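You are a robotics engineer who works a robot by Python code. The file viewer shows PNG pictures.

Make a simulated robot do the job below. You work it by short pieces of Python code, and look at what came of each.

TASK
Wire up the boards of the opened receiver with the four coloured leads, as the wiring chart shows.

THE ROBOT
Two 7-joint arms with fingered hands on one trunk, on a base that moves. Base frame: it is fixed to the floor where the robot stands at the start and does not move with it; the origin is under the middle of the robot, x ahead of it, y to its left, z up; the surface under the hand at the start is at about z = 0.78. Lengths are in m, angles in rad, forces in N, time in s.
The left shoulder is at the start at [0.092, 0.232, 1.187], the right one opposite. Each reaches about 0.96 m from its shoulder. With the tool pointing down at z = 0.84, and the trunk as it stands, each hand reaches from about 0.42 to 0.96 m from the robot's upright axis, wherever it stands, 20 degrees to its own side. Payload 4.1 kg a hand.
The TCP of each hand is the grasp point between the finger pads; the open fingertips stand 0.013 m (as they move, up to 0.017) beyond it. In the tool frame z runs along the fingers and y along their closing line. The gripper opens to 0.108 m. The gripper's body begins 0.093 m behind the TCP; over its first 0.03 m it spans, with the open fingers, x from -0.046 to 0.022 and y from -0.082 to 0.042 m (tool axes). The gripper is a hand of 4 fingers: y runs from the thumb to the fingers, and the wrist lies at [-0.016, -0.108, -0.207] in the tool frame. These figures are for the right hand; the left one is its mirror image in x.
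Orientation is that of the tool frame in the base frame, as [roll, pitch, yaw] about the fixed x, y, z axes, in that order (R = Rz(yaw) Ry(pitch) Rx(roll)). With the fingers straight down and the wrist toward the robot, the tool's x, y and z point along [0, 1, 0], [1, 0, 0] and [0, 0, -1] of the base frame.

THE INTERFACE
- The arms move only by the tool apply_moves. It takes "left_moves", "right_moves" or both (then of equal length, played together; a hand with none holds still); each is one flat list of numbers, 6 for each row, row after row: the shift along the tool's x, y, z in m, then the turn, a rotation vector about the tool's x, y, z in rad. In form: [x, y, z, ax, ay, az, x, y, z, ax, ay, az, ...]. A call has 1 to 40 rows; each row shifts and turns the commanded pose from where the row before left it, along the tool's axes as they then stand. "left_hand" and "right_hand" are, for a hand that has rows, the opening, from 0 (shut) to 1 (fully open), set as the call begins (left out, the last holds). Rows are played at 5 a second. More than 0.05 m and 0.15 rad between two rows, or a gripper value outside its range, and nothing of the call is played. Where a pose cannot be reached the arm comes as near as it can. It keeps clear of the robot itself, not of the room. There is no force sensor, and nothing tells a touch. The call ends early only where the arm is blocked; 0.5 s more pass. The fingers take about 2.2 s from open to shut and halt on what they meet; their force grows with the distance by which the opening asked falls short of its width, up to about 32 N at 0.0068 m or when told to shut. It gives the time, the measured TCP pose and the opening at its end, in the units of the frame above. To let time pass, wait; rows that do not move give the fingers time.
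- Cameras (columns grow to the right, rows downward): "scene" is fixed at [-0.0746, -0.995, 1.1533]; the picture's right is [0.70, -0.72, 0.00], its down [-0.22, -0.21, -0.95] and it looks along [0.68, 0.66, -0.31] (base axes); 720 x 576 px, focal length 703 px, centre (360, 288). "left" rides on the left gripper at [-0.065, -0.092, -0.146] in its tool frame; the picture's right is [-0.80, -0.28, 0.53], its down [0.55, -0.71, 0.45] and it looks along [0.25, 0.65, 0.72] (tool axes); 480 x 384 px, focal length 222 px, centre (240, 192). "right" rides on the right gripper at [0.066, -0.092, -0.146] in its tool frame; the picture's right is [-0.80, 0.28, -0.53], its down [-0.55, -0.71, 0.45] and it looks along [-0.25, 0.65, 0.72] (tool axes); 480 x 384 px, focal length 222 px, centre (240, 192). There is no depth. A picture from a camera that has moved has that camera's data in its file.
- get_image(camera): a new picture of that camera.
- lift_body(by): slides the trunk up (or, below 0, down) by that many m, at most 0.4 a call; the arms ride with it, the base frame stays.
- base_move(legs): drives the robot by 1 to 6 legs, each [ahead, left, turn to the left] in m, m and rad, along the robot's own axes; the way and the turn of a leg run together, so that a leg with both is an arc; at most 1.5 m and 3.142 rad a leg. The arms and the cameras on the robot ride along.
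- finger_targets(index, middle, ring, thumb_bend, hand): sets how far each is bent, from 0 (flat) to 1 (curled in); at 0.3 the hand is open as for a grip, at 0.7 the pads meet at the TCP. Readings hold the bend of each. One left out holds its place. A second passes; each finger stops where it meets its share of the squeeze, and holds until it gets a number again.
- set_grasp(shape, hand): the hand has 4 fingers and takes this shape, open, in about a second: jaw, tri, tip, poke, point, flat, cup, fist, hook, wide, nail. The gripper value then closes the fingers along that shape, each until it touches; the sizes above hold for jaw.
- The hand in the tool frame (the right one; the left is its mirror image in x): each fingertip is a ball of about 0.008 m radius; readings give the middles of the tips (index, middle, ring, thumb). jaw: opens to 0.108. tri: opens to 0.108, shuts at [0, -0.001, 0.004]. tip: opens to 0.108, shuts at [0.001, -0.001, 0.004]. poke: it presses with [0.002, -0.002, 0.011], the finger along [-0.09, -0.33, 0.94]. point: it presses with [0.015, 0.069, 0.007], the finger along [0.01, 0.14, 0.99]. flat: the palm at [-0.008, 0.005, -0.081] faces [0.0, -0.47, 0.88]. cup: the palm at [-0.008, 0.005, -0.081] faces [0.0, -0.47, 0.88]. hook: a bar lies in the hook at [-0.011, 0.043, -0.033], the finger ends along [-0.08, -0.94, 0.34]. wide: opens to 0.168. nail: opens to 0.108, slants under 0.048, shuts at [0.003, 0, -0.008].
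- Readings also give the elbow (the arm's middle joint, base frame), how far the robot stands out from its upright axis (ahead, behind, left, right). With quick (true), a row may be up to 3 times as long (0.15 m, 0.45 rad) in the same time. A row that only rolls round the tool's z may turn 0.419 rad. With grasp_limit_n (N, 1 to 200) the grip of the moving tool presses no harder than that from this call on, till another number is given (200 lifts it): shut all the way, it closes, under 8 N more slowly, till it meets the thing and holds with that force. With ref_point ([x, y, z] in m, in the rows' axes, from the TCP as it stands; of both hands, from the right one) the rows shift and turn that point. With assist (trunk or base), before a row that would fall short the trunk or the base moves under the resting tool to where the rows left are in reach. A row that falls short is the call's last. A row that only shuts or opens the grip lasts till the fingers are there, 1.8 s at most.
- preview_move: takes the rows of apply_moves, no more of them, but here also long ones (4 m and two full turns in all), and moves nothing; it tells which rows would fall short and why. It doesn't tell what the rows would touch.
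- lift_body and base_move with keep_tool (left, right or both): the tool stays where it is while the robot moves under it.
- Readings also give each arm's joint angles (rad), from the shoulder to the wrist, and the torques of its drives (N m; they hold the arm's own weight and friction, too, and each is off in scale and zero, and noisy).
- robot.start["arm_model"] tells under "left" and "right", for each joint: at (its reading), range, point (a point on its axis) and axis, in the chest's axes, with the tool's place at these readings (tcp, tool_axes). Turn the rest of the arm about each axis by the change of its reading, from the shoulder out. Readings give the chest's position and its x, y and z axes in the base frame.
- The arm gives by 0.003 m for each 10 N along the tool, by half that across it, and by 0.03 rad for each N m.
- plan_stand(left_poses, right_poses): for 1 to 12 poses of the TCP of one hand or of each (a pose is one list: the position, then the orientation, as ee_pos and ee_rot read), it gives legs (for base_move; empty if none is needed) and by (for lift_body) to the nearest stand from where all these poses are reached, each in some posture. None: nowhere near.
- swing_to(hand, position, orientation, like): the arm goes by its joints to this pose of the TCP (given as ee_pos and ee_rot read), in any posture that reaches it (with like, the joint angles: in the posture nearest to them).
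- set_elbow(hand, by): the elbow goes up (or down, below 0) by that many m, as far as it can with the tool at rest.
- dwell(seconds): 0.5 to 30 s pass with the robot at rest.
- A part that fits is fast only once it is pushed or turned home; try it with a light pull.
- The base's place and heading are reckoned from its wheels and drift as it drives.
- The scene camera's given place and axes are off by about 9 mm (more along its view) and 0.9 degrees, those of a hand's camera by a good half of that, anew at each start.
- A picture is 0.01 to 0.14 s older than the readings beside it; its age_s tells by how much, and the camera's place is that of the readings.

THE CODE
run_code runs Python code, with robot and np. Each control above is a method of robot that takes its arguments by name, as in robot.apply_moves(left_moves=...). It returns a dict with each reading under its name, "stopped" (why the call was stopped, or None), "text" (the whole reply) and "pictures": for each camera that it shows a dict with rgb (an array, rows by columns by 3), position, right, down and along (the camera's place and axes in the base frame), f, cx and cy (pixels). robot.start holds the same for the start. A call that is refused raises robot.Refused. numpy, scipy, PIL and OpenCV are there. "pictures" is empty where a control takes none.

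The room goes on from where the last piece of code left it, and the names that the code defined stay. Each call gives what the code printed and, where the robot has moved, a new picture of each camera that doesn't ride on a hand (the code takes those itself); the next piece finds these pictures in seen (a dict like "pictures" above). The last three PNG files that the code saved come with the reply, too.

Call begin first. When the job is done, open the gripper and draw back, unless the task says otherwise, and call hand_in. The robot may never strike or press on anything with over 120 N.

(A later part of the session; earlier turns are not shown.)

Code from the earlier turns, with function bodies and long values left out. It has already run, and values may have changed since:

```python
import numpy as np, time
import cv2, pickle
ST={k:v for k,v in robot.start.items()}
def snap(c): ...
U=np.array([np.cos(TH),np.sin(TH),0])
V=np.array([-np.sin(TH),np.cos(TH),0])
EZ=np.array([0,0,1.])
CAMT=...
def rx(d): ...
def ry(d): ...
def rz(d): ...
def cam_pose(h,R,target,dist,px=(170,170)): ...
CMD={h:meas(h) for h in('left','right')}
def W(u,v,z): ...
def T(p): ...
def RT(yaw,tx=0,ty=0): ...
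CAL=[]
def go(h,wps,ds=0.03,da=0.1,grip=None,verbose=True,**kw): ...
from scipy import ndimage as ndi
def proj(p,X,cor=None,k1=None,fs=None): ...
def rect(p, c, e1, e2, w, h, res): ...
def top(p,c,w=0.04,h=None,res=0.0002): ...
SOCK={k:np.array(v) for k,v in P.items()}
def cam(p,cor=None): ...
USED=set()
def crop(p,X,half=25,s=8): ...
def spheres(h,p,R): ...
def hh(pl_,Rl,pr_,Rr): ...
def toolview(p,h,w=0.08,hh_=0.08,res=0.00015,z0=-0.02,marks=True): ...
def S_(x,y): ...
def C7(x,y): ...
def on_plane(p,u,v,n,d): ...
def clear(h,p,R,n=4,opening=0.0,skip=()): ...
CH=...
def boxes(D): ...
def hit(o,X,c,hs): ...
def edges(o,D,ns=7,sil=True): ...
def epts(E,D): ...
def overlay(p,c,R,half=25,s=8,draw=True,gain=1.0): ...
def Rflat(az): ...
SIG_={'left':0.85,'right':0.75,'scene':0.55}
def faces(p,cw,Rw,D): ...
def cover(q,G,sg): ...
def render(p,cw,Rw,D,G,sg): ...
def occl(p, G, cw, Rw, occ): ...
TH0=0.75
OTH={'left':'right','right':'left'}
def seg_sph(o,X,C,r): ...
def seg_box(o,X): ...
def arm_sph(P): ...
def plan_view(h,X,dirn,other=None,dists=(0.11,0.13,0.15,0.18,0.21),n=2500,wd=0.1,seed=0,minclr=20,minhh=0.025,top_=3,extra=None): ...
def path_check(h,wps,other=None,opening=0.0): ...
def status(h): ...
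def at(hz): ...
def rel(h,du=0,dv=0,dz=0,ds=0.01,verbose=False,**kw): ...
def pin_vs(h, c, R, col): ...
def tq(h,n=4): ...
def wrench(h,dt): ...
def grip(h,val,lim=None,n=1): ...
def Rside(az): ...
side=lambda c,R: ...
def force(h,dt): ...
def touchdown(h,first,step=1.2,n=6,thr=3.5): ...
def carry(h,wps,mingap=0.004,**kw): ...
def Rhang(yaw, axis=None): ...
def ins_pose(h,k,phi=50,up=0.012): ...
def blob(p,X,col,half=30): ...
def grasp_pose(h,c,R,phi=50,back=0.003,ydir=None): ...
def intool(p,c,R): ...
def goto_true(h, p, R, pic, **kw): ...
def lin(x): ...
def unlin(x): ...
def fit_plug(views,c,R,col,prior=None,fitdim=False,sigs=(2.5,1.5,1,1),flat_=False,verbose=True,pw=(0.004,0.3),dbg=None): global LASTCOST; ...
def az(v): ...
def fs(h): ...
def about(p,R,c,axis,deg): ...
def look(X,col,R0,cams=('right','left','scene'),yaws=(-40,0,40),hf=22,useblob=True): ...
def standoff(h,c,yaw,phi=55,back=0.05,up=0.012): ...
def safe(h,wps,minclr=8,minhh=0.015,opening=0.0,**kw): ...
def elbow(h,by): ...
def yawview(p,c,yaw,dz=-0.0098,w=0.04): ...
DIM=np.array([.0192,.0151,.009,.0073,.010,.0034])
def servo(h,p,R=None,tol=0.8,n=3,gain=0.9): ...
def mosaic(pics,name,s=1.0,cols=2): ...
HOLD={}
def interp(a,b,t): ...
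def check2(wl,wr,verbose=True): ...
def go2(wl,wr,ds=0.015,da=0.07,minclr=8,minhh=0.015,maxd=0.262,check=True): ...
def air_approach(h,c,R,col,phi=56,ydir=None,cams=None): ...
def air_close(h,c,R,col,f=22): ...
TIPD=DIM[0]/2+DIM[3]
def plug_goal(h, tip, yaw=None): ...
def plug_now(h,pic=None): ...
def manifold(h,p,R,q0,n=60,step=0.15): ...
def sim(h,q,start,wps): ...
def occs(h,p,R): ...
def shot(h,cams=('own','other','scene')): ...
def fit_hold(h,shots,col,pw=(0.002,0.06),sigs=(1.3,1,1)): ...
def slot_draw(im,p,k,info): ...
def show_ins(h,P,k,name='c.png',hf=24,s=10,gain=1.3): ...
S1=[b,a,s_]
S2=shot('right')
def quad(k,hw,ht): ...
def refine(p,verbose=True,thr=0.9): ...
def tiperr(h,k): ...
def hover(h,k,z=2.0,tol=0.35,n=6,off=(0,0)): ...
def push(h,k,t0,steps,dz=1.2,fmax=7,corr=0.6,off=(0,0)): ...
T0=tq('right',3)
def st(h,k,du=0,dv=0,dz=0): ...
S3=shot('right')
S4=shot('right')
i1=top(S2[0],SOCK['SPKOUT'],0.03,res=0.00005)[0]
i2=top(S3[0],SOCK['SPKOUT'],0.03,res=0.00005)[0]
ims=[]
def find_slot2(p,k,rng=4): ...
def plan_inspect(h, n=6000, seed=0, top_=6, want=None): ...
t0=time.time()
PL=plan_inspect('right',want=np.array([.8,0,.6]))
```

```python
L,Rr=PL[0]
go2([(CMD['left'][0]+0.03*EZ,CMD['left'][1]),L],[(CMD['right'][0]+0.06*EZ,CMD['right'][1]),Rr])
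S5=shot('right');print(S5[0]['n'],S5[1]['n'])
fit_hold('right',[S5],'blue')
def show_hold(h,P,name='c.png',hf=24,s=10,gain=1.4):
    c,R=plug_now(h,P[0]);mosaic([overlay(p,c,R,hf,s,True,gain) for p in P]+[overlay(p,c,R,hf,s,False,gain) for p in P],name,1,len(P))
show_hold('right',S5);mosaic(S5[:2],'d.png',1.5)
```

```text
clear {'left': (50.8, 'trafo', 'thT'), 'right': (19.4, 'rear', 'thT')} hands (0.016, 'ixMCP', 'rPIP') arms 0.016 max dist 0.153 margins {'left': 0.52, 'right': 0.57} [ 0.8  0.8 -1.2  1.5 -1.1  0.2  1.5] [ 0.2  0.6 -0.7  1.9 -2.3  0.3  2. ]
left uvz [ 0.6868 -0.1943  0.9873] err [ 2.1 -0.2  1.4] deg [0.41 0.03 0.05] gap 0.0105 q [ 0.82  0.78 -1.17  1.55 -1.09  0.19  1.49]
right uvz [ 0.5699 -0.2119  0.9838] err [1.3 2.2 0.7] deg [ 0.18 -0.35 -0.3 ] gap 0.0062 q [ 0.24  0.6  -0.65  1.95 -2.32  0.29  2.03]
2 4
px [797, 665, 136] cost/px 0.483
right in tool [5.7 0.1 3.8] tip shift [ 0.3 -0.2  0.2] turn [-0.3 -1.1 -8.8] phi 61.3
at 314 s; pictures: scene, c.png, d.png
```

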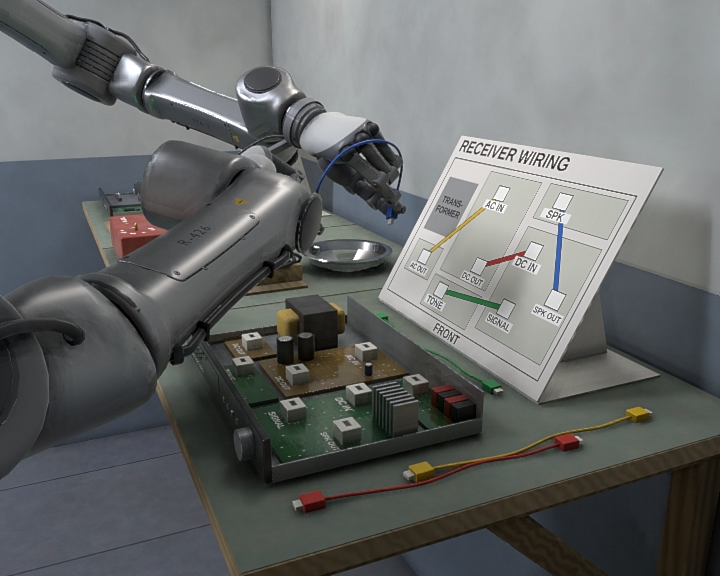

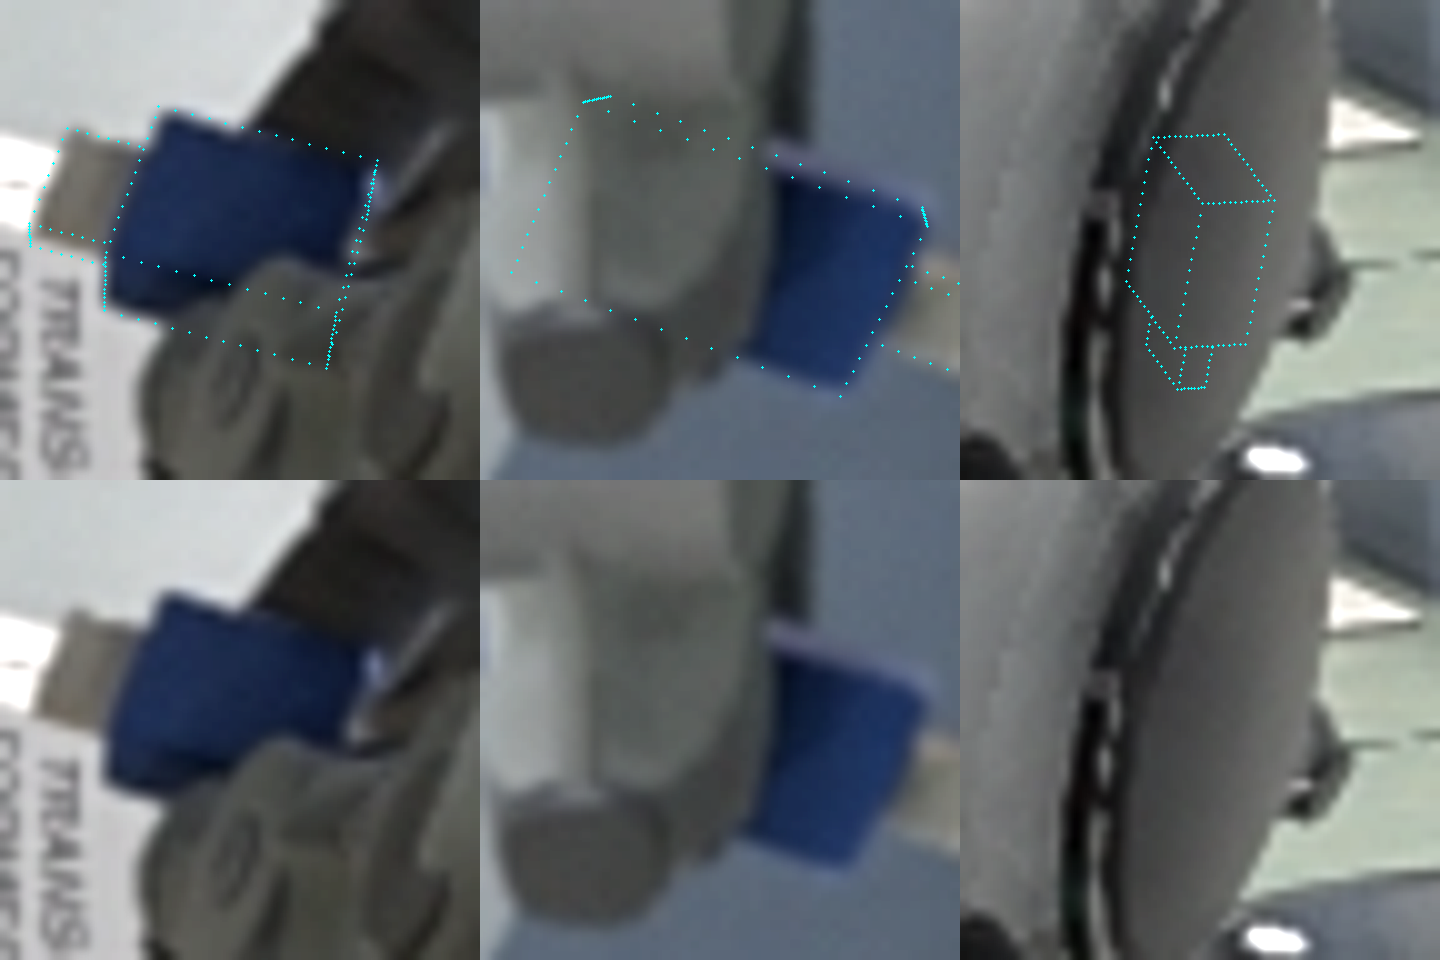

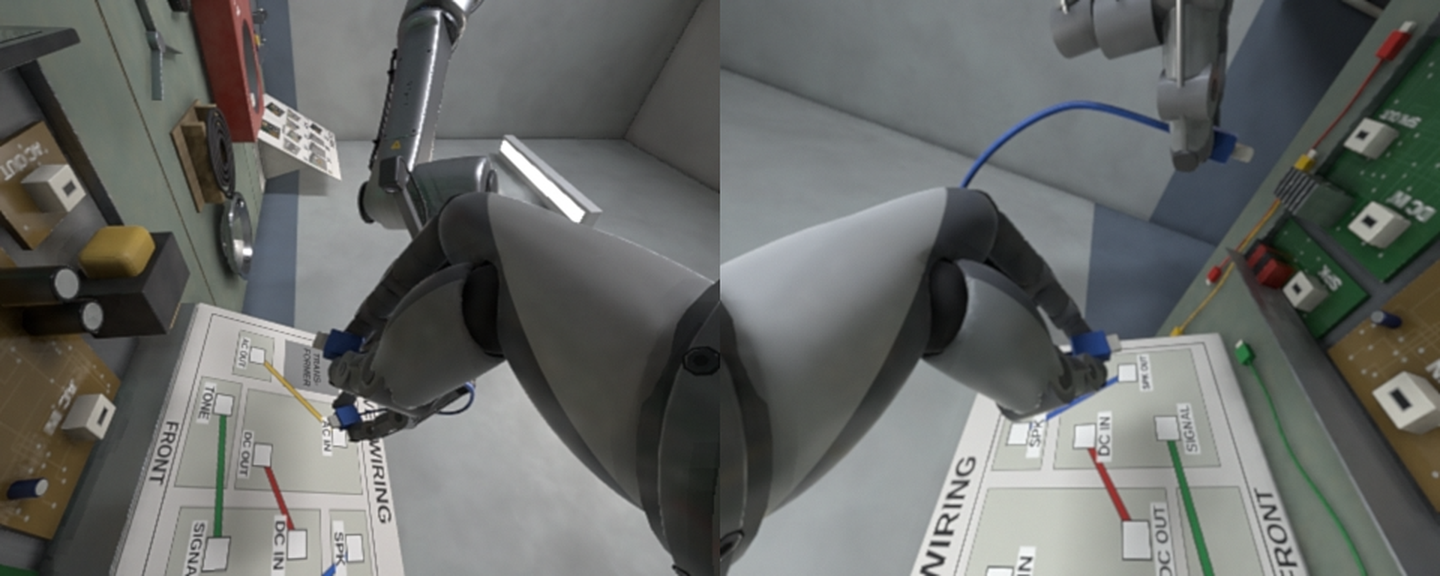

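```python
def gridview(p,c,e1,e2,w=0.03,res=0.00005,gain=1.5):
    im=np.clip(rect(p,c,e1,e2,w,w,res)[0]*gain,0,255).astype(np.uint8);n=im.shape[0]
    for i in range(-int(w*500),int(w*500)+1):
        for j in range(-int(w*500),int(w*500)+1):
            x,y=int(n/2+i*0.001/res),int(n/2+j*0.001/res)
            cv2.circle(im,(x,y),2 if(i%5==0 and j%5==0) else 1,(255,0,0) if i==0 or j==0 else (255,255,0),-1)
    return im
c,R=plug_now('right',S5[0]);o=R.T@(cam(S5[1])[0]-c);sw=np.sign(o[0]);o2=R.T@(cam(S5[0])[0]-c);print(o,o2)
f0=c+DIM[0]/2*R[:,2]
mosaic([gridview(S5[1],f0+sw*.0075*R[:,0],R[:,1],R[:,2]),gridview(S5[1],f0+sw*.005*R[:,0],R[:,1],R[:,2]),gridview(S5[0],f0+np.sign(o2[1])*.0047*R[:,1],R[:,0],R[:,2]),gridview(S5[0],f0+np.sign(o2[1])*.002*R[:,1],R[:,0],R[:,2])],'c.png',1.1)
print(HOLD['right'])
```

```text
[ 0.1465 -0.0116  0.0028] [-0.1006 -0.1601 -0.0165]
(array([0.0057, 0.0001, 0.0038]), array([[ 0.0477, -0.4812,  0.8753],
       [ 0.9972, -0.0281, -0.0698],
       [ 0.0582,  0.8761,  0.4785]]))
at 314 s; pictures: c.png
```

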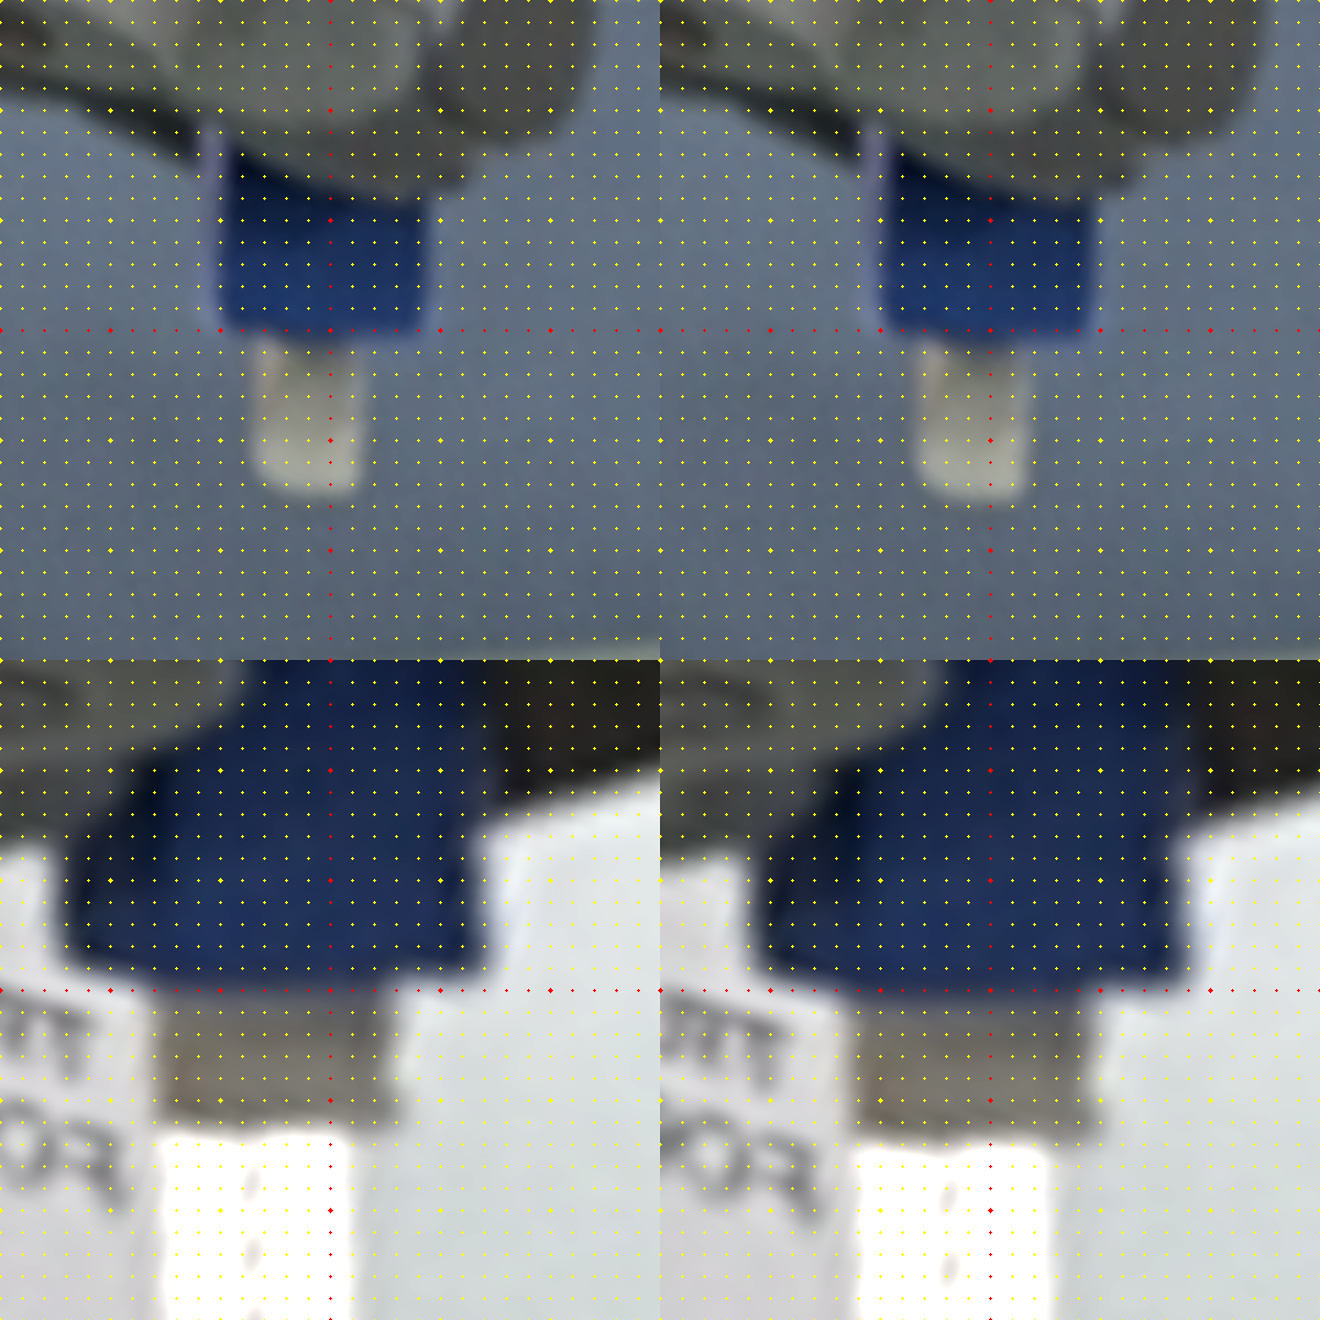

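```python
DIM=np.array([.0194,.0153,.0094,.0073,.010,.004]);TIPD=DIM[0]/2+DIM[3]
def adjust(h,dw=0,dt=0,da=0,tilt_t=0,tilt_w=0,yaw=0):
    # shift of the blade tip (mm) and turns (deg; tilt_t>0 swings the axis toward +t) about the tip
    c,R=HOLD[h];tip=c+TIPD*R[:,2]+R@np.array([dw,dt,da])/1000
    R=R@rx(-tilt_t)@ry(tilt_w)@rz(yaw);HOLD[h]=(tip-TIPD*R[:,2],R)
adjust('right',0.1,-0.6,0,-2.0)
def grids(h,P,name='c.png',s=1.0):
    c,R=plug_now(h,P[0]);f0=c+DIM[0]/2*R[:,2];ims=[]
    for p in P:
        o=R.T@(cam(p)[0]-c)
        if abs(o[0])>abs(o[1]): im=gridview(p,f0+np.sign(o[0])*.005*R[:,0],R[:,1],R[:,2]);e1=1;ax=0;d=.005
        else: im=gridview(p,f0+np.sign(o[1])*.002*R[:,1],R[:,0],R[:,2]);e1=0;ax=1;d=.002
        X=epts(edges(o,DIM,16,False),DIM);d*=np.sign(o[ax]);X=o+(X-o)*((d-o[ax])/(X[:,ax]-o[ax]))[:,None]
        for x in X: cv2.circle(im,(int(300+x[e1]/0.00005),int(300+(x[2]-DIM[0]/2)/0.00005)),2,(0,255,255),-1)
        ims.append(im)
    mosaic(ims,name,s,len(P))
grids('right',S5[:2],'d.png',1.1)
gl=plug_goal('left',W(.665,-.165,.862));gr=plug_goal('right',SOCK['SPK']+0.045*EZ)
go2([(W(.69,-.14,.96),RT(-90,0,45)),(gl[0]+0.01*EZ,gl[1])],[(W(.61,-.29,.96),RT(92,0,-60)),gr])
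S6=shot('right');grids('right',S6[:2],'c.png',1.1)
```

```text
clear {'left': (50.2, 'trafo', 'thT'), 'right': (38.1, 'rear', 'thT')} hands (0.038, 'ixMCP', 'rPIP') arms 0.038 max dist 0.170 margins {'left': 0.34, 'right': 0.39} [ 1.4  0.7 -2.2  1.6 -1.  -0.6  1.5] [ 0.4  0.8 -0.9  1.6 -2.3  0.1  1.9]
left uvz [ 0.662  -0.1647  0.8968] err [-1.   0.9  2.3] deg [0.34 0.15 0.29] gap 0.0105 q [ 1.33  0.7  -2.18  1.63 -0.92 -0.59  1.42]
right uvz [ 0.6636 -0.3076  0.8772] err [2.  1.1 0.9] deg [ 0.11 -0.2  -0.21] gap 0.006 q [ 0.42  0.74 -0.86  1.59 -2.3   0.1   1.88]
at 318 s; pictures: scene, d.png, c.png
```

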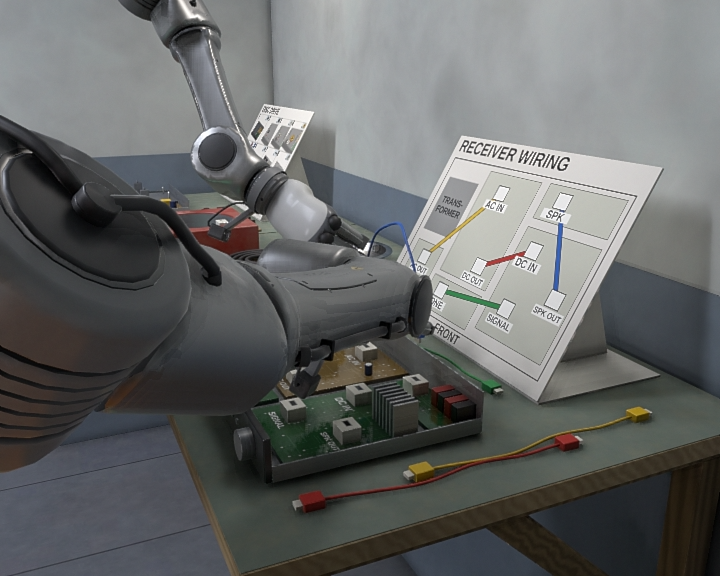

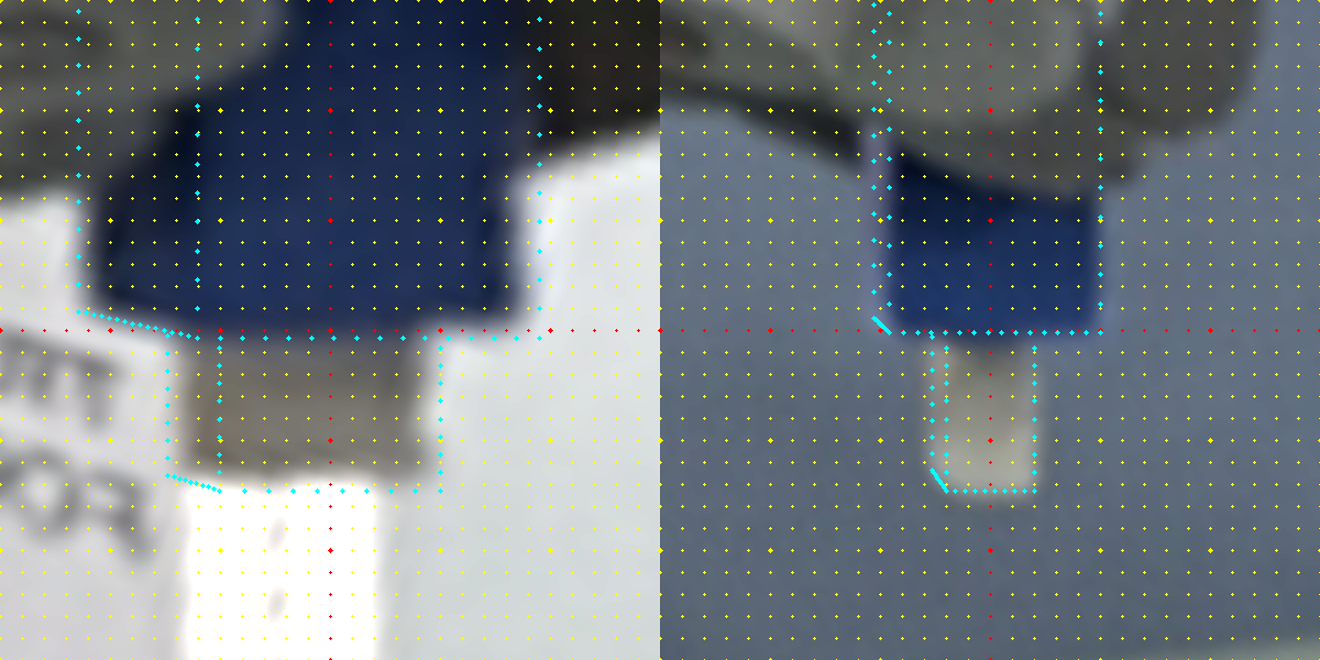

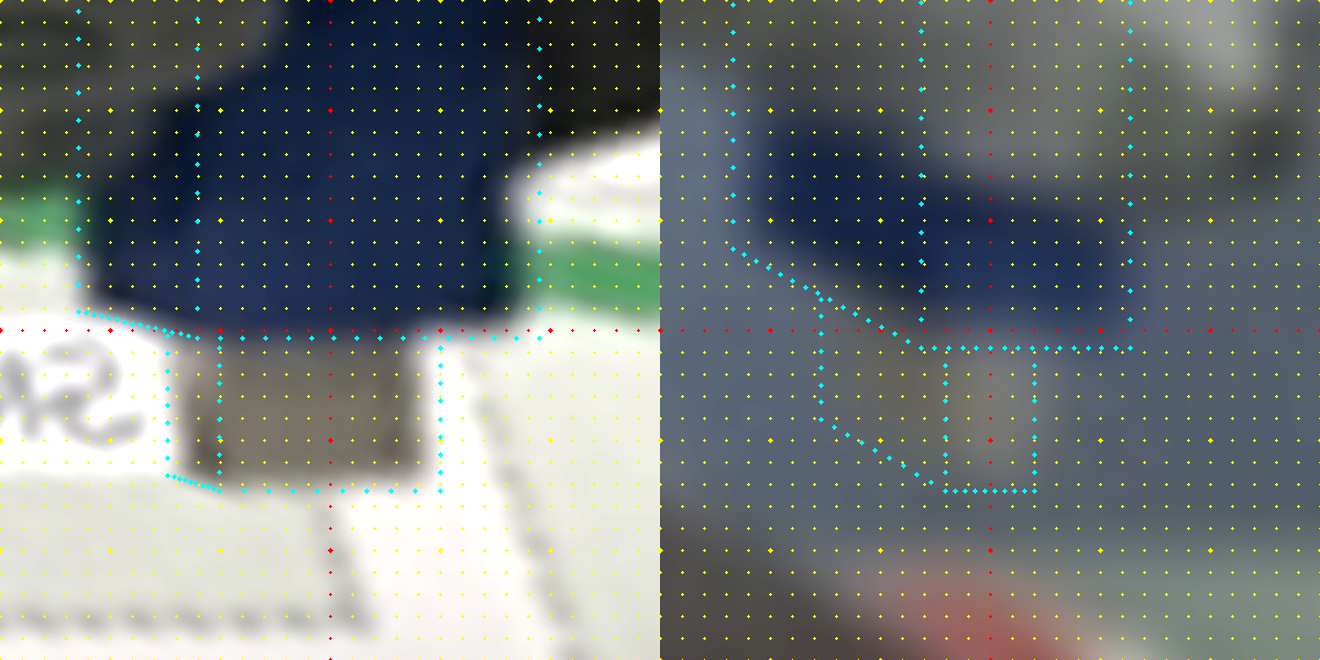

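```python
print(clear('right',*plug_goal('right',SOCK['SPK']-0.0073*EZ),6,0.0))
def align(h,k,z=0.006):
    b=snap(h);refine(b,False);g=plug_goal(h,SOCK[k]+z*EZ);goto_true(h,*g,b,ds=0.008,da=0.03,verbose=False)
    b=snap(h);refine(b,False);c,R=plug_now(h,b);print('axis',T(R[:,2]).round(3),'yaw %.1f'%(az(R[:,0])%180))
def peck(h,k,off=(0,0),fmax=5.5,zin=-2.6,verbose=True):
    global T0
    log=[]
    for i in range(7):
        e,m,b=tiperr(h,k);d=e-[off[0],off[1],2.2]
        if np.abs(d[:2]).max()<0.5 and abs(d[2])<1.0: break
        rel(h,*(-d*[0.8,0.8,0.8]))
    TT=[]
    for i in range(12):
        d=e[:2]-off;dz=0.8 if (e[2]>1.3 or np.abs(d).max()<0.3 or i>5) else 0.25
        g=0.7 if e[2]>0.0 else 0.3
        rel(h,-g*d[0],-g*d[1],-dz);e,m,b=tiperr(h,k)
        if e[2]>0.5 or not TT: TT.append(ST[h+'_joint torques'])
        T0=np.mean(TT[-3:],0);F=force(h,np.array(ST[h+'_joint torques'])-T0);log.append('%.2f %.2f %.2f|%.1f'%(*e,F[2]))
        if F[2]>fmax or e[2]<zin: break
    ok=e[2]<zin and F[2]<fmax+1
    if verbose: print(off,'n',m,' ; '.join(log),'IN' if ok else 'rim')
    return ok
align('right','SPK',0.008)
for off in((0,0),(-0.5,-0.3),(0.5,0.3)):
    ok=peck('right','SPK',off)
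    if ok: break
    rel('right',0,0,4.5,ds=0.003)
S7=shot('right');show_ins('right',S7,'SPK')
```

```text
[(5.0, 'sink', 'thP'), (5.1, 'sSPK', 'thT'), (5.5, 'term', 'thT'), (5.8, 'wallR', 'cam'), (7.3, 'sSPK', 'ixT'), (8.4, 'rear', 'thT')]
axis [-0.003  0.003 -1.   ] yaw 90.9
(0, 0) n 2 0.07 -0.16 0.59|0.0 ; 0.31 -0.29 0.67|0.6 ; 0.08 0.93 0.37|0.8 ; 0.77 0.11 0.50|0.5 ; -0.32 -0.26 0.27|0.8 ; -0.35 -0.27 0.29|0.2 ; -0.05 -0.66 -0.66|3.2 ; 0.00 -0.57 -1.52|4.0 ; -0.49 -0.39 -1.72|4.1 ; -0.94 -0.82 -1.98|6.4 rim
(-0.5, -0.3) n 2 0.53 0.12 1.62|0.0 ; -0.82 0.01 1.98|0.5 ; -0.26 0.01 0.73|-0.6 ; -0.49 -0.06 0.80|0.1 ; -0.23 0.09 -0.17|1.6 ; -1.07 0.18 -0.16|1.9 ; -1.09 0.20 -0.13|1.4 ; -1.42 -0.13 -1.37|3.6 ; -0.51 -0.12 -1.82|4.6 ; -0.39 -0.47 -2.16|6.6 rim
(0.5, 0.3) n 2 0.67 0.60 0.90|0.0 ; 0.63 0.78 0.88|-0.7 ; 0.88 0.71 0.71|-0.7 ; 0.98 0.71 0.70|0.3 ; 0.96 0.71 0.71|-0.1 ; 0.10 -1.11 0.25|1.4 ; 0.47 -0.64 -0.60|3.6 ; 0.28 0.27 -1.55|4.1 ; 0.46 0.44 -1.69|3.3 ; 0.53 0.44 -1.72|3.6 ; 0.63 0.39 -2.31|5.9 rim
tip - slot (u,v,z mm) [0.36 0.82 0.19] axis [-0.002  0.002 -1.   ] yaw 90.9
at 354 s; pictures: scene, c.png
```

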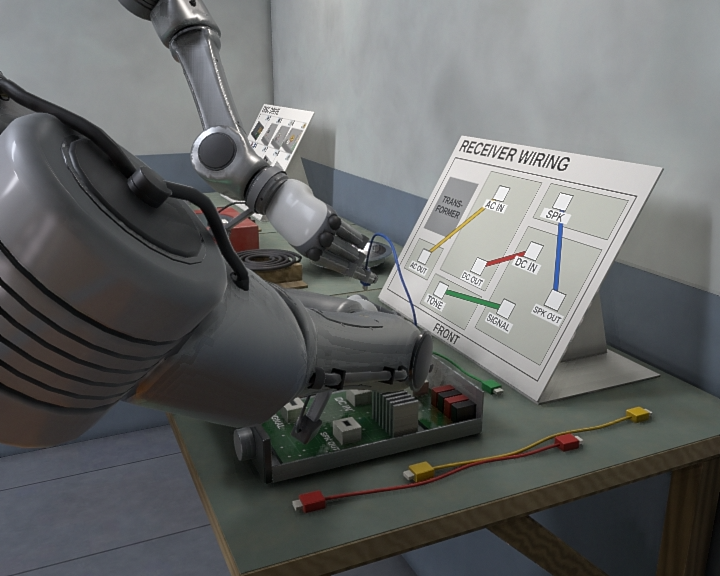

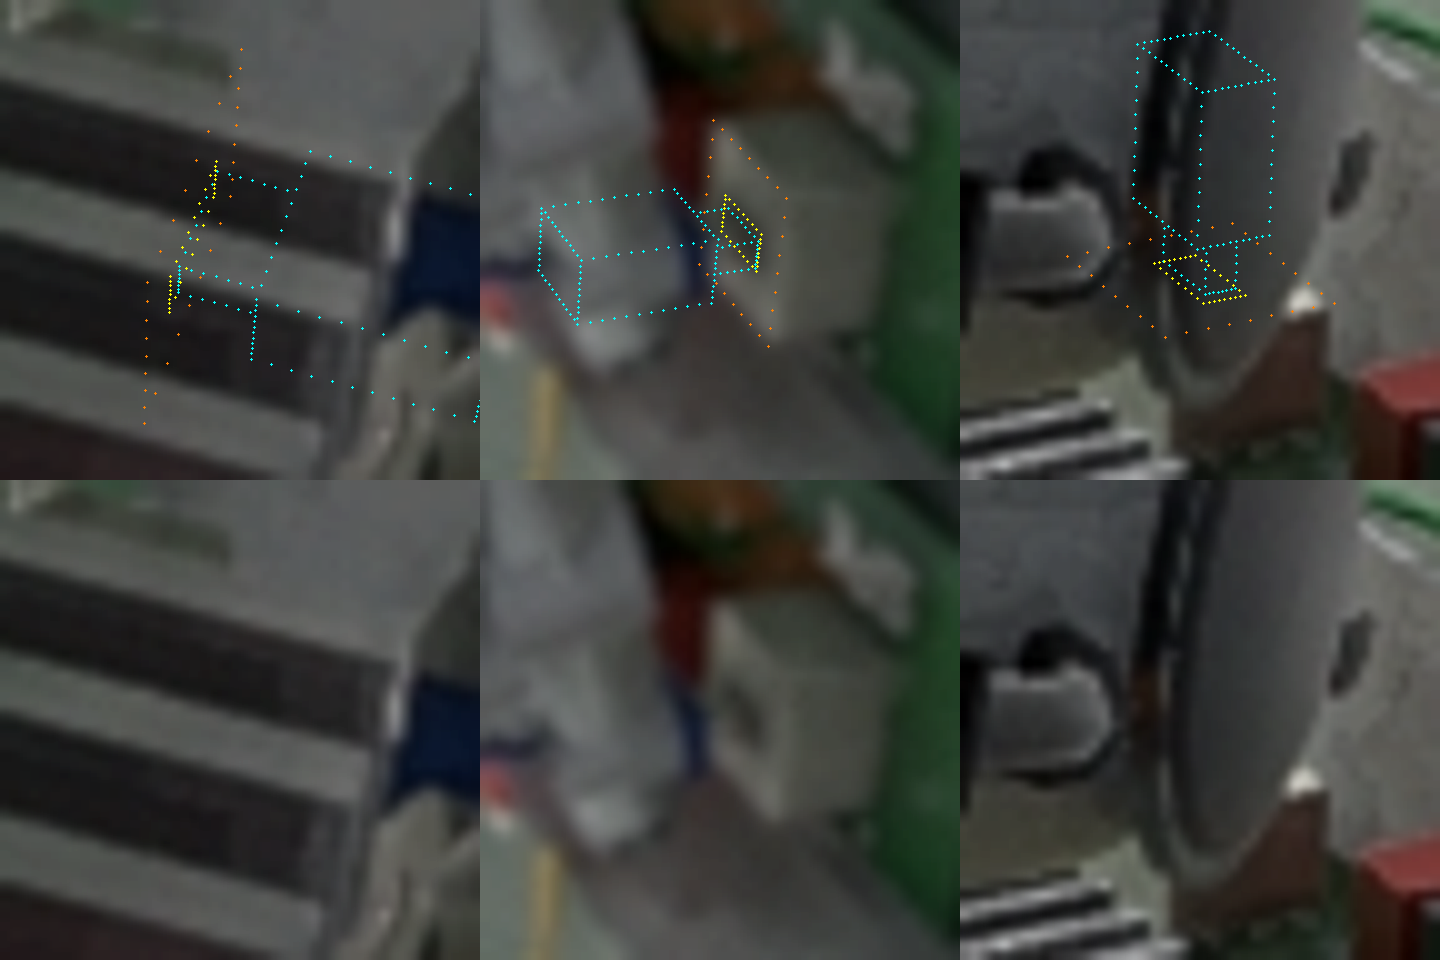

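```python
def sockview(p,k,gain=2.0,w=0.036):
    R=Rhang(90+TH0);o=cam(p)[0]-SOCK[k];wv,tv=R[:,0],R[:,1]
    if tv@U<0: tv=-tv
    if wv@V<0: wv=-wv
    if abs(o@wv)>abs(o@tv): c=SOCK[k]+np.sign(o@wv)*0.005*wv;e1=tv
    else: c=SOCK[k]+np.sign(o@tv)*0.002*tv;e1=-wv
    im=np.clip(rect(p,c+0.004*EZ,e1,-EZ,w,w,w/480)[0]*gain,0,255).astype(np.uint8);s=480/w
    for z in(0,.0073):
        for x in np.arange(-.015,.0151,.001): cv2.circle(im,(int(240+x*s),int(240+(0.004-z)*s)),1,(255,255,0) if z else (255,0,0),-1)
    hw=.002 if e1 is tv else .005
    for x in(-hw,hw):
        for z in np.arange(-.003,.012,.001): cv2.circle(im,(int(240+x*s),int(240+(0.004-z)*s)),1,(0,255,255),-1)
    return im
rel('right',0,0,3)
ok=peck('right','SPK',(0.1,0),fmax=8,zin=-4)
S8=shot('right');print(tiperr('right','SPK')[0])
mosaic([sockview(p,'SPK') for p in(S2[1],S3[1],S7[1],S8[1],S2[2],S3[2])],'c.png',1,3)
```

```text
(0.1, 0) n 2 0.63 -0.27 1.63|0.0 ; 0.17 0.82 0.47|-1.3 ; -0.23 -0.18 0.61|-0.3 ; -0.33 -0.40 0.70|0.4 ; 0.57 -0.45 0.42|-0.4 ; 0.52 0.62 0.25|0.1 ; 0.26 0.14 -0.47|1.6 ; 0.25 0.00 -0.40|0.0 ; -0.32 0.25 -0.98|2.9 ; -0.28 0.17 -1.88|5.7 ; 0.55 0.05 -2.25|4.6 ; -0.53 0.01 -2.11|7.2 rim
[-0.5386 -0.0645 -2.0957]
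at 364 s; pictures: scene, c.png
```

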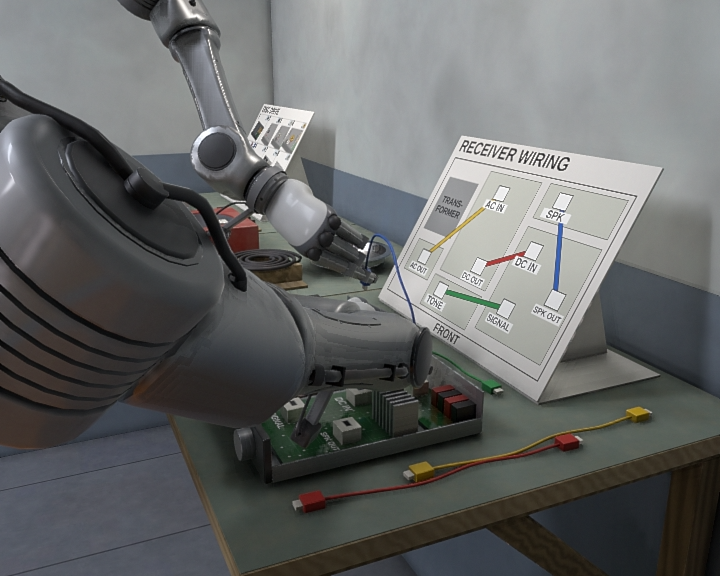

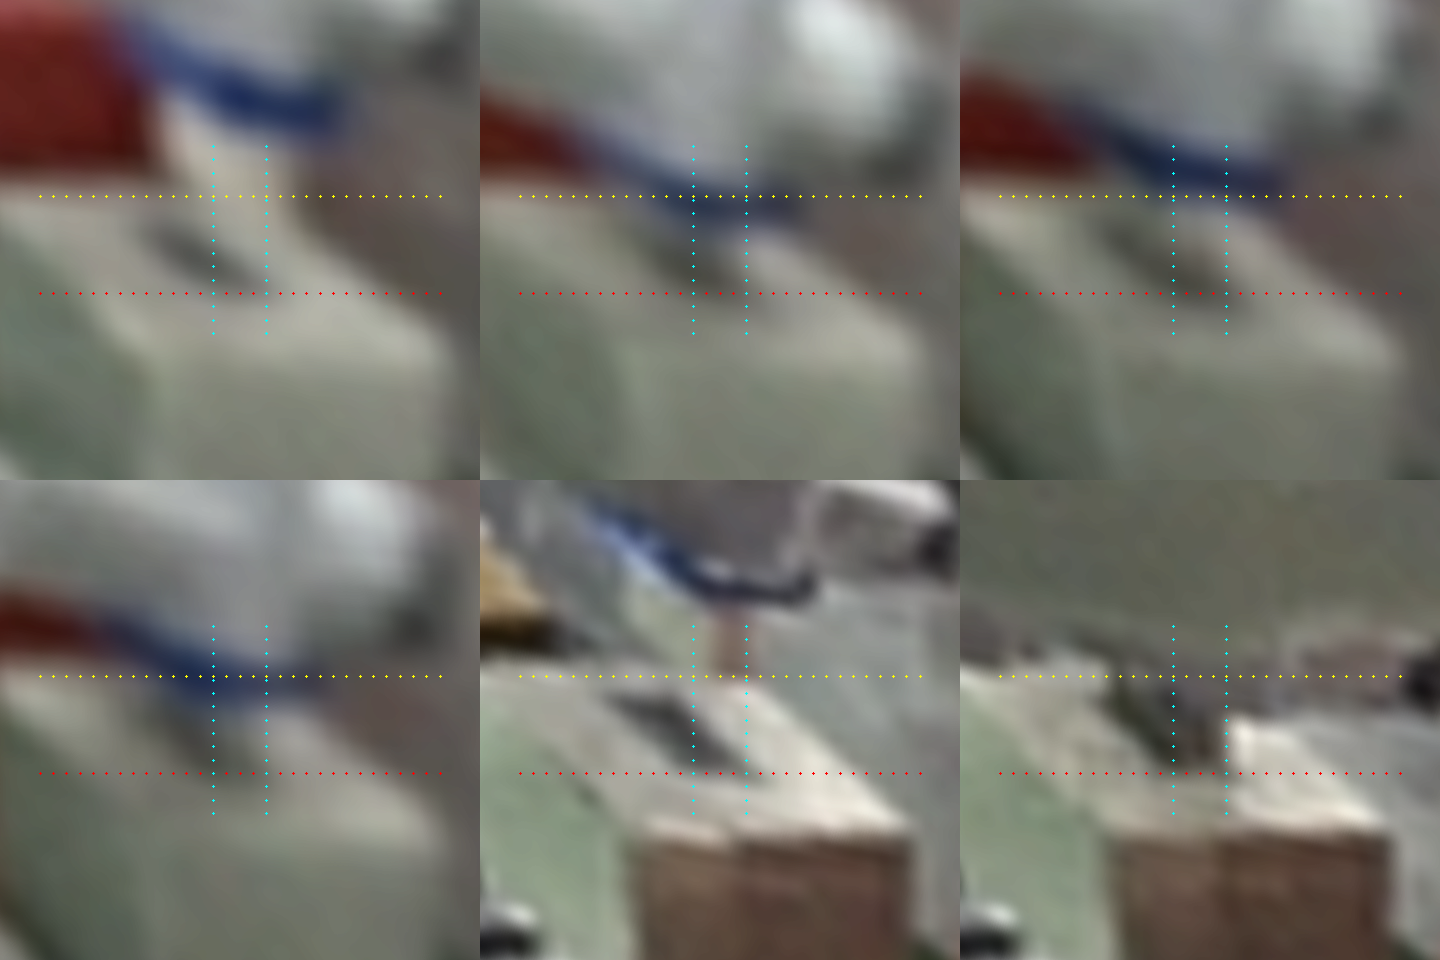

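```python
def depth(p,k,col):
    R=Rhang(90+TH0);o=cam(p)[0]-SOCK[k];wv,tv=R[:,0],R[:,1]
    if abs(o@wv)>abs(o@tv): c=SOCK[k]+np.sign(o@wv)*DIM[1]/2*wv;e1=tv
    else: c=SOCK[k]+np.sign(o@tv)*DIM[2]/2*tv;e1=wv
    im=rect(p,c+0.007*EZ,e1,-EZ,0.005,0.024,0.0001)[0].astype(float).mean(1);F=im@CH[col];i=F.argmax();base=F[-20:].mean();j=i
    while j<len(F)-1 and F[j]>(F[i]+base)/2: j+=1
    return round(19-j*0.1,1)
print([depth(p,'SPK','blue') for p in(S2[1],S3[1],S7[1],S8[1])])
grip('right',0.0,200,3)
def st(h,k,du=0,dv=0,dz=0,col=None):
    rel(h,du,dv,dz);e,m,b=tiperr(h,k);F=force(h,np.array(ST[h+'_joint torques'])-T0);g=None
    if col: p=snap(OTH[h]);refine(p,False);g=depth(p,k,col)
    print('  cmd',np.round((du,dv,dz),1),'tip',e.round(2),'n',m,'F',F.round(1),'body above top',g);return e,F,g
for i in range(8):
    e,F,g=st('right','SPK',0.2 if i<2 else 0,0,-1.0,'blue')
    if F[2]>19 or g<1: break
S9=shot('right');mosaic([sockview(p,'SPK') for p in(S8[1],S9[1])]+[crop(S9[0],plug_now('right',S9[0])[0],30,8)[0]],'c.png',1,3)
```

```text
[np.float64(13.0), np.float64(5.2), np.float64(7.7), np.float64(5.6)]
right gap 0.0066 tips [0.0003, 0.0116, 0.0044] [0.0, -0.0135, 0.0029]
  cmd [ 0.2  0.  -1. ] tip [ 0.66 -0.06 -3.44] n 2 F [ 0.1 -0.7  7.1] body above top 4.4
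  cmd [ 0.2  0.  -1. ] tip [ 0.67 -0.32 -3.61] n 2 F [-1.  -1.8  9.4] body above top 4.4
  cmd [ 0.  0. -1.] tip [ 0.45 -0.06 -4.04] n 2 F [-0.8 -2.5 11.1] body above top 3.8
  cmd [ 0.  0. -1.] tip [ 0.7   0.22 -4.24] n 2 F [-0.3 -2.8 10.4] body above top 3.7
  cmd [ 0.  0. -1.] tip [ 0.23  0.21 -4.53] n 2 F [ 1.3 -1.2 11.5] body above top 3.1
  cmd [ 0.  0. -1.] tip [-0.12 -0.13 -6.77] n 2 F [-0.5 -2.2 11.1] body above top 1.3
  cmd [ 0.  0. -1.] tip [ 0.07  0.01 -8.11] n 1 F [ 0.5 -0.4 10.2] body above top 1.1
  cmd [ 0.  0. -1.] tip [ 0.03 -0.68 -7.06] n 0 F [-3.  -0.1 15.8] body above top 2.1
at 370 s; pictures: scene, c.png
```

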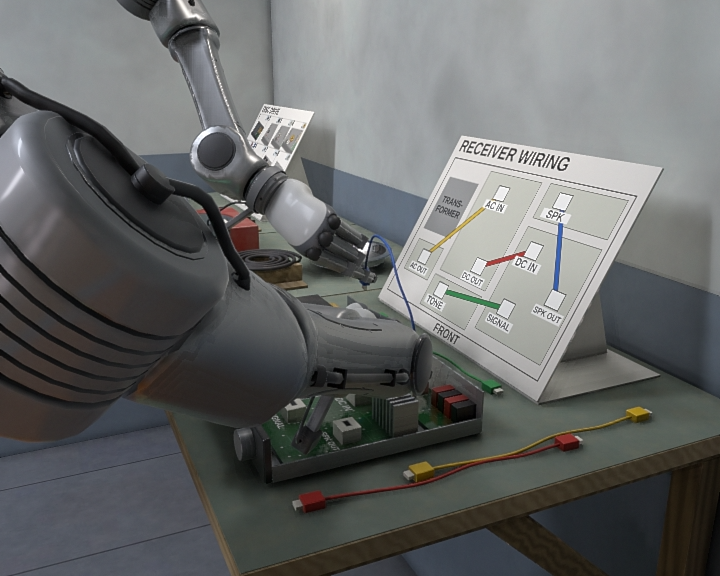

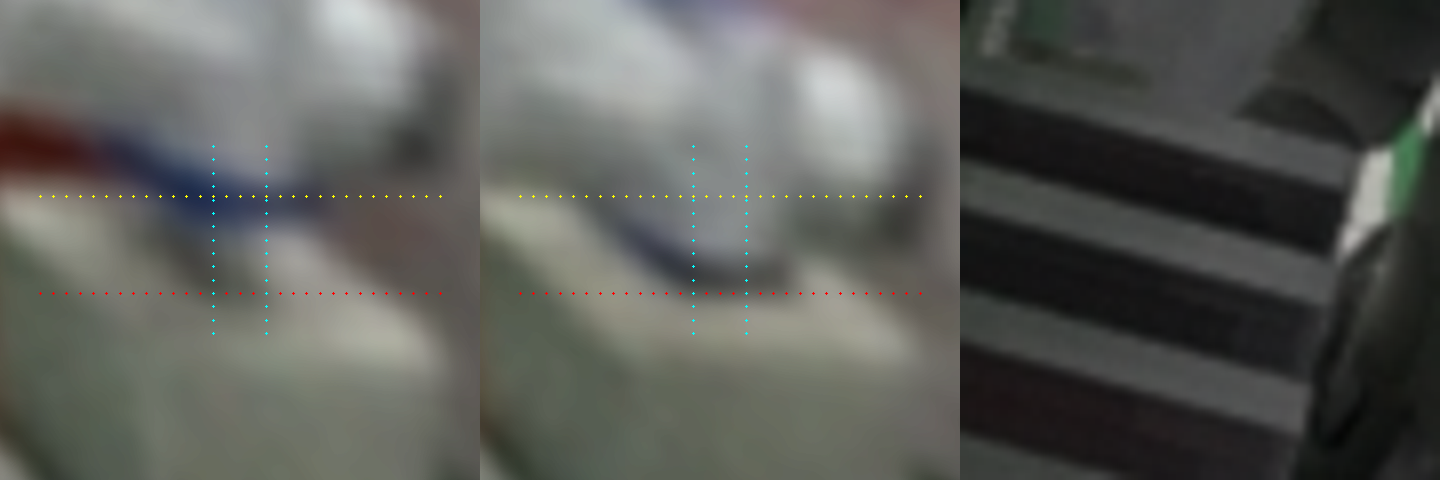

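```python
for i in range(2): e,F,g=st('right','SPK',0,0,-1.0,'blue')
print(wrench('right',tq('right',3)-T0))
Sa=shot('right')
for i in range(12):
    e,F,g=st('right','SPK',0,0,1.5 if F[2]>5 else 0.8,'blue')
    if F[2]<-4.5: break
Sb=shot('right')
mosaic([sockview(p,'SPK') for p in(S9[1],Sa[1],Sb[1])],'c.png',1,3)
```

```text
cmd [ 0.  0. -1.] tip [ 0.1  -0.27 -7.23] n 0 F [-2.9 -2.7 16.8] body above top 1.9
  cmd [ 0.  0. -1.] tip [ 0.03 -0.27 -7.38] n 0 F [-2.4 -2.5 18.8] body above top 2.3
(array([-4.8123, -1.7156, 21.3771]), array([-0.8148,  0.1814, -0.8416]))
  cmd [0.  0.  1.5] tip [ 0.33 -0.08 -9.88] n 0 F [-2.2 -2.  18.6] body above top 1.5
  cmd [0.  0.  1.5] tip [ 0.98 -0.24 -8.24] n 0 F [-1.8 -2.5 14.8] body above top 1.3
  cmd [0.  0.  1.5] tip [-0.    0.21 -8.37] n 1 F [-0.8 -0.4  8.9] body above top 0.6
  cmd [0.  0.  1.5] tip [ 0.12  0.68 -8.16] n 2 F [-0.4 -0.8  4.5] body above top 0.2
  cmd [0.  0.  0.8] tip [ 0.09  0.8  -8.15] n 2 F [ 2.  -1.3  3.1] body above top 0.1
  cmd [0.  0.  0.8] tip [-0.33  0.28 -7.99] n 2 F [ 2.1 -1.5  1.7] body above top 0.3
  cmd [0.  0.  0.8] tip [-0.01  0.31 -7.88] n 2 F [ 0.  -0.4 -1.3] body above top 0.5
  cmd [0.  0.  0.8] tip [-0.58 -0.09 -7.09] n 2 F [-0.4  0.8 -6.8] body above top 0.2
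at 379 s; pictures: scene, c.png
```

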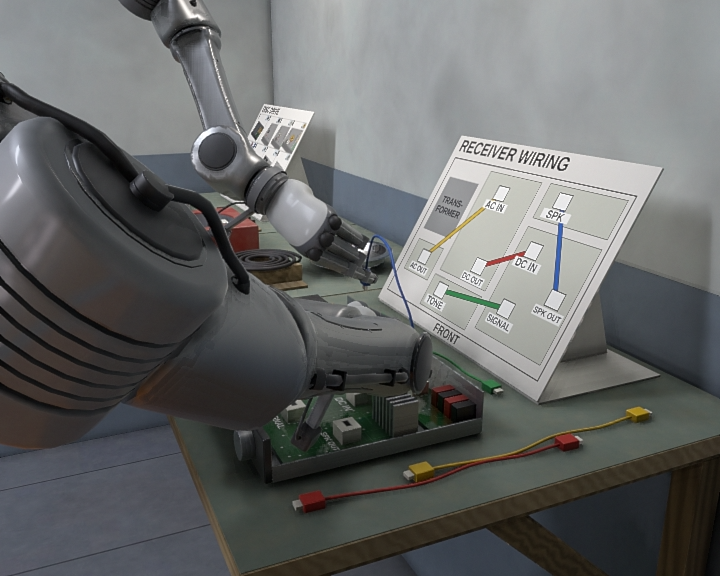

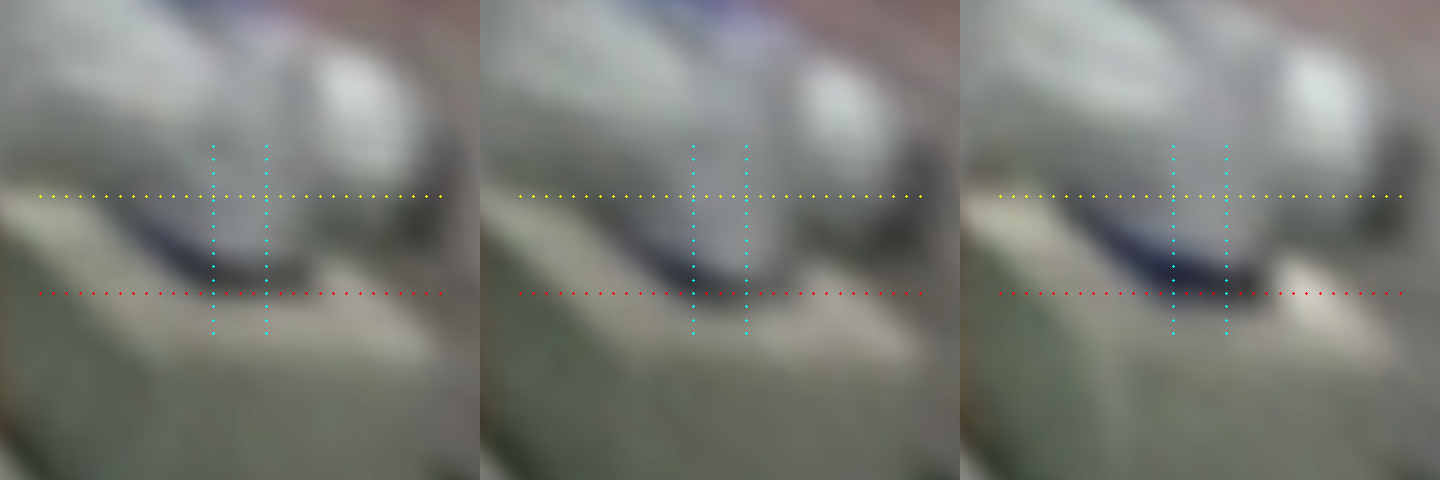

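```python
e,F,g=st('right','SPK',0,0,-1.2,'blue')
USED.add('SPK')
def release(h,back=0.045,up=0.02,op=0.24):
    grip(h,op,None,5);p,R=CMD[h]
    go(h,[(p-0.015*R[:,2]+0.003*EZ,R),(p-back*R[:,2]+up*EZ,R)],ds=0.008)
release('right')
a=snap('left');b=snap('right');refine(a);refine(b)
def seated(k): return SOCK[k]+DIM[0]/2*EZ,Rhang(90+TH0)
mosaic([overlay(p,*seated('SPK'),24,10,True,1.5) for p in(a,b)]+[a['rgb'],b['rgb']],'c.png',1.3)
```

```text
cmd [ 0.   0.  -1.2] tip [ 0.74  0.68 -7.56] n 2 F [-1.8  0.2 -5.4] body above top 0.3
right gap 0.0285 tips [0.0, 0.0201, 0.0031] [-0.001, -0.0217, 0.0028]
right uvz [ 0.6199 -0.3112  0.8662] err [-2.6  1.2  1.8] deg [ 0.11  0.26 -0.08] gap 0.0285 q [ 0.3   0.73 -0.8   1.66 -2.28  0.11  1.79]
left [('DCOUT', 0.98), ('ACIN', 0.99), ('DCIN', 0.98), ('SPKOUT', 0.99)] d [ 0.22 -1.19  0.43] [-0.01 -0.01 -0.03] rms 0.03
right [('ACOUT', 0.99), ('DCOUT', 0.99), ('DCIN', 0.98), ('SIG', 0.96), ('SPKOUT', 0.98)] d [-0.45 -0.71  1.45] [-0.08 -0.01 -0.2 ] rms 0.13
at 384 s; pictures: scene, c.png
```

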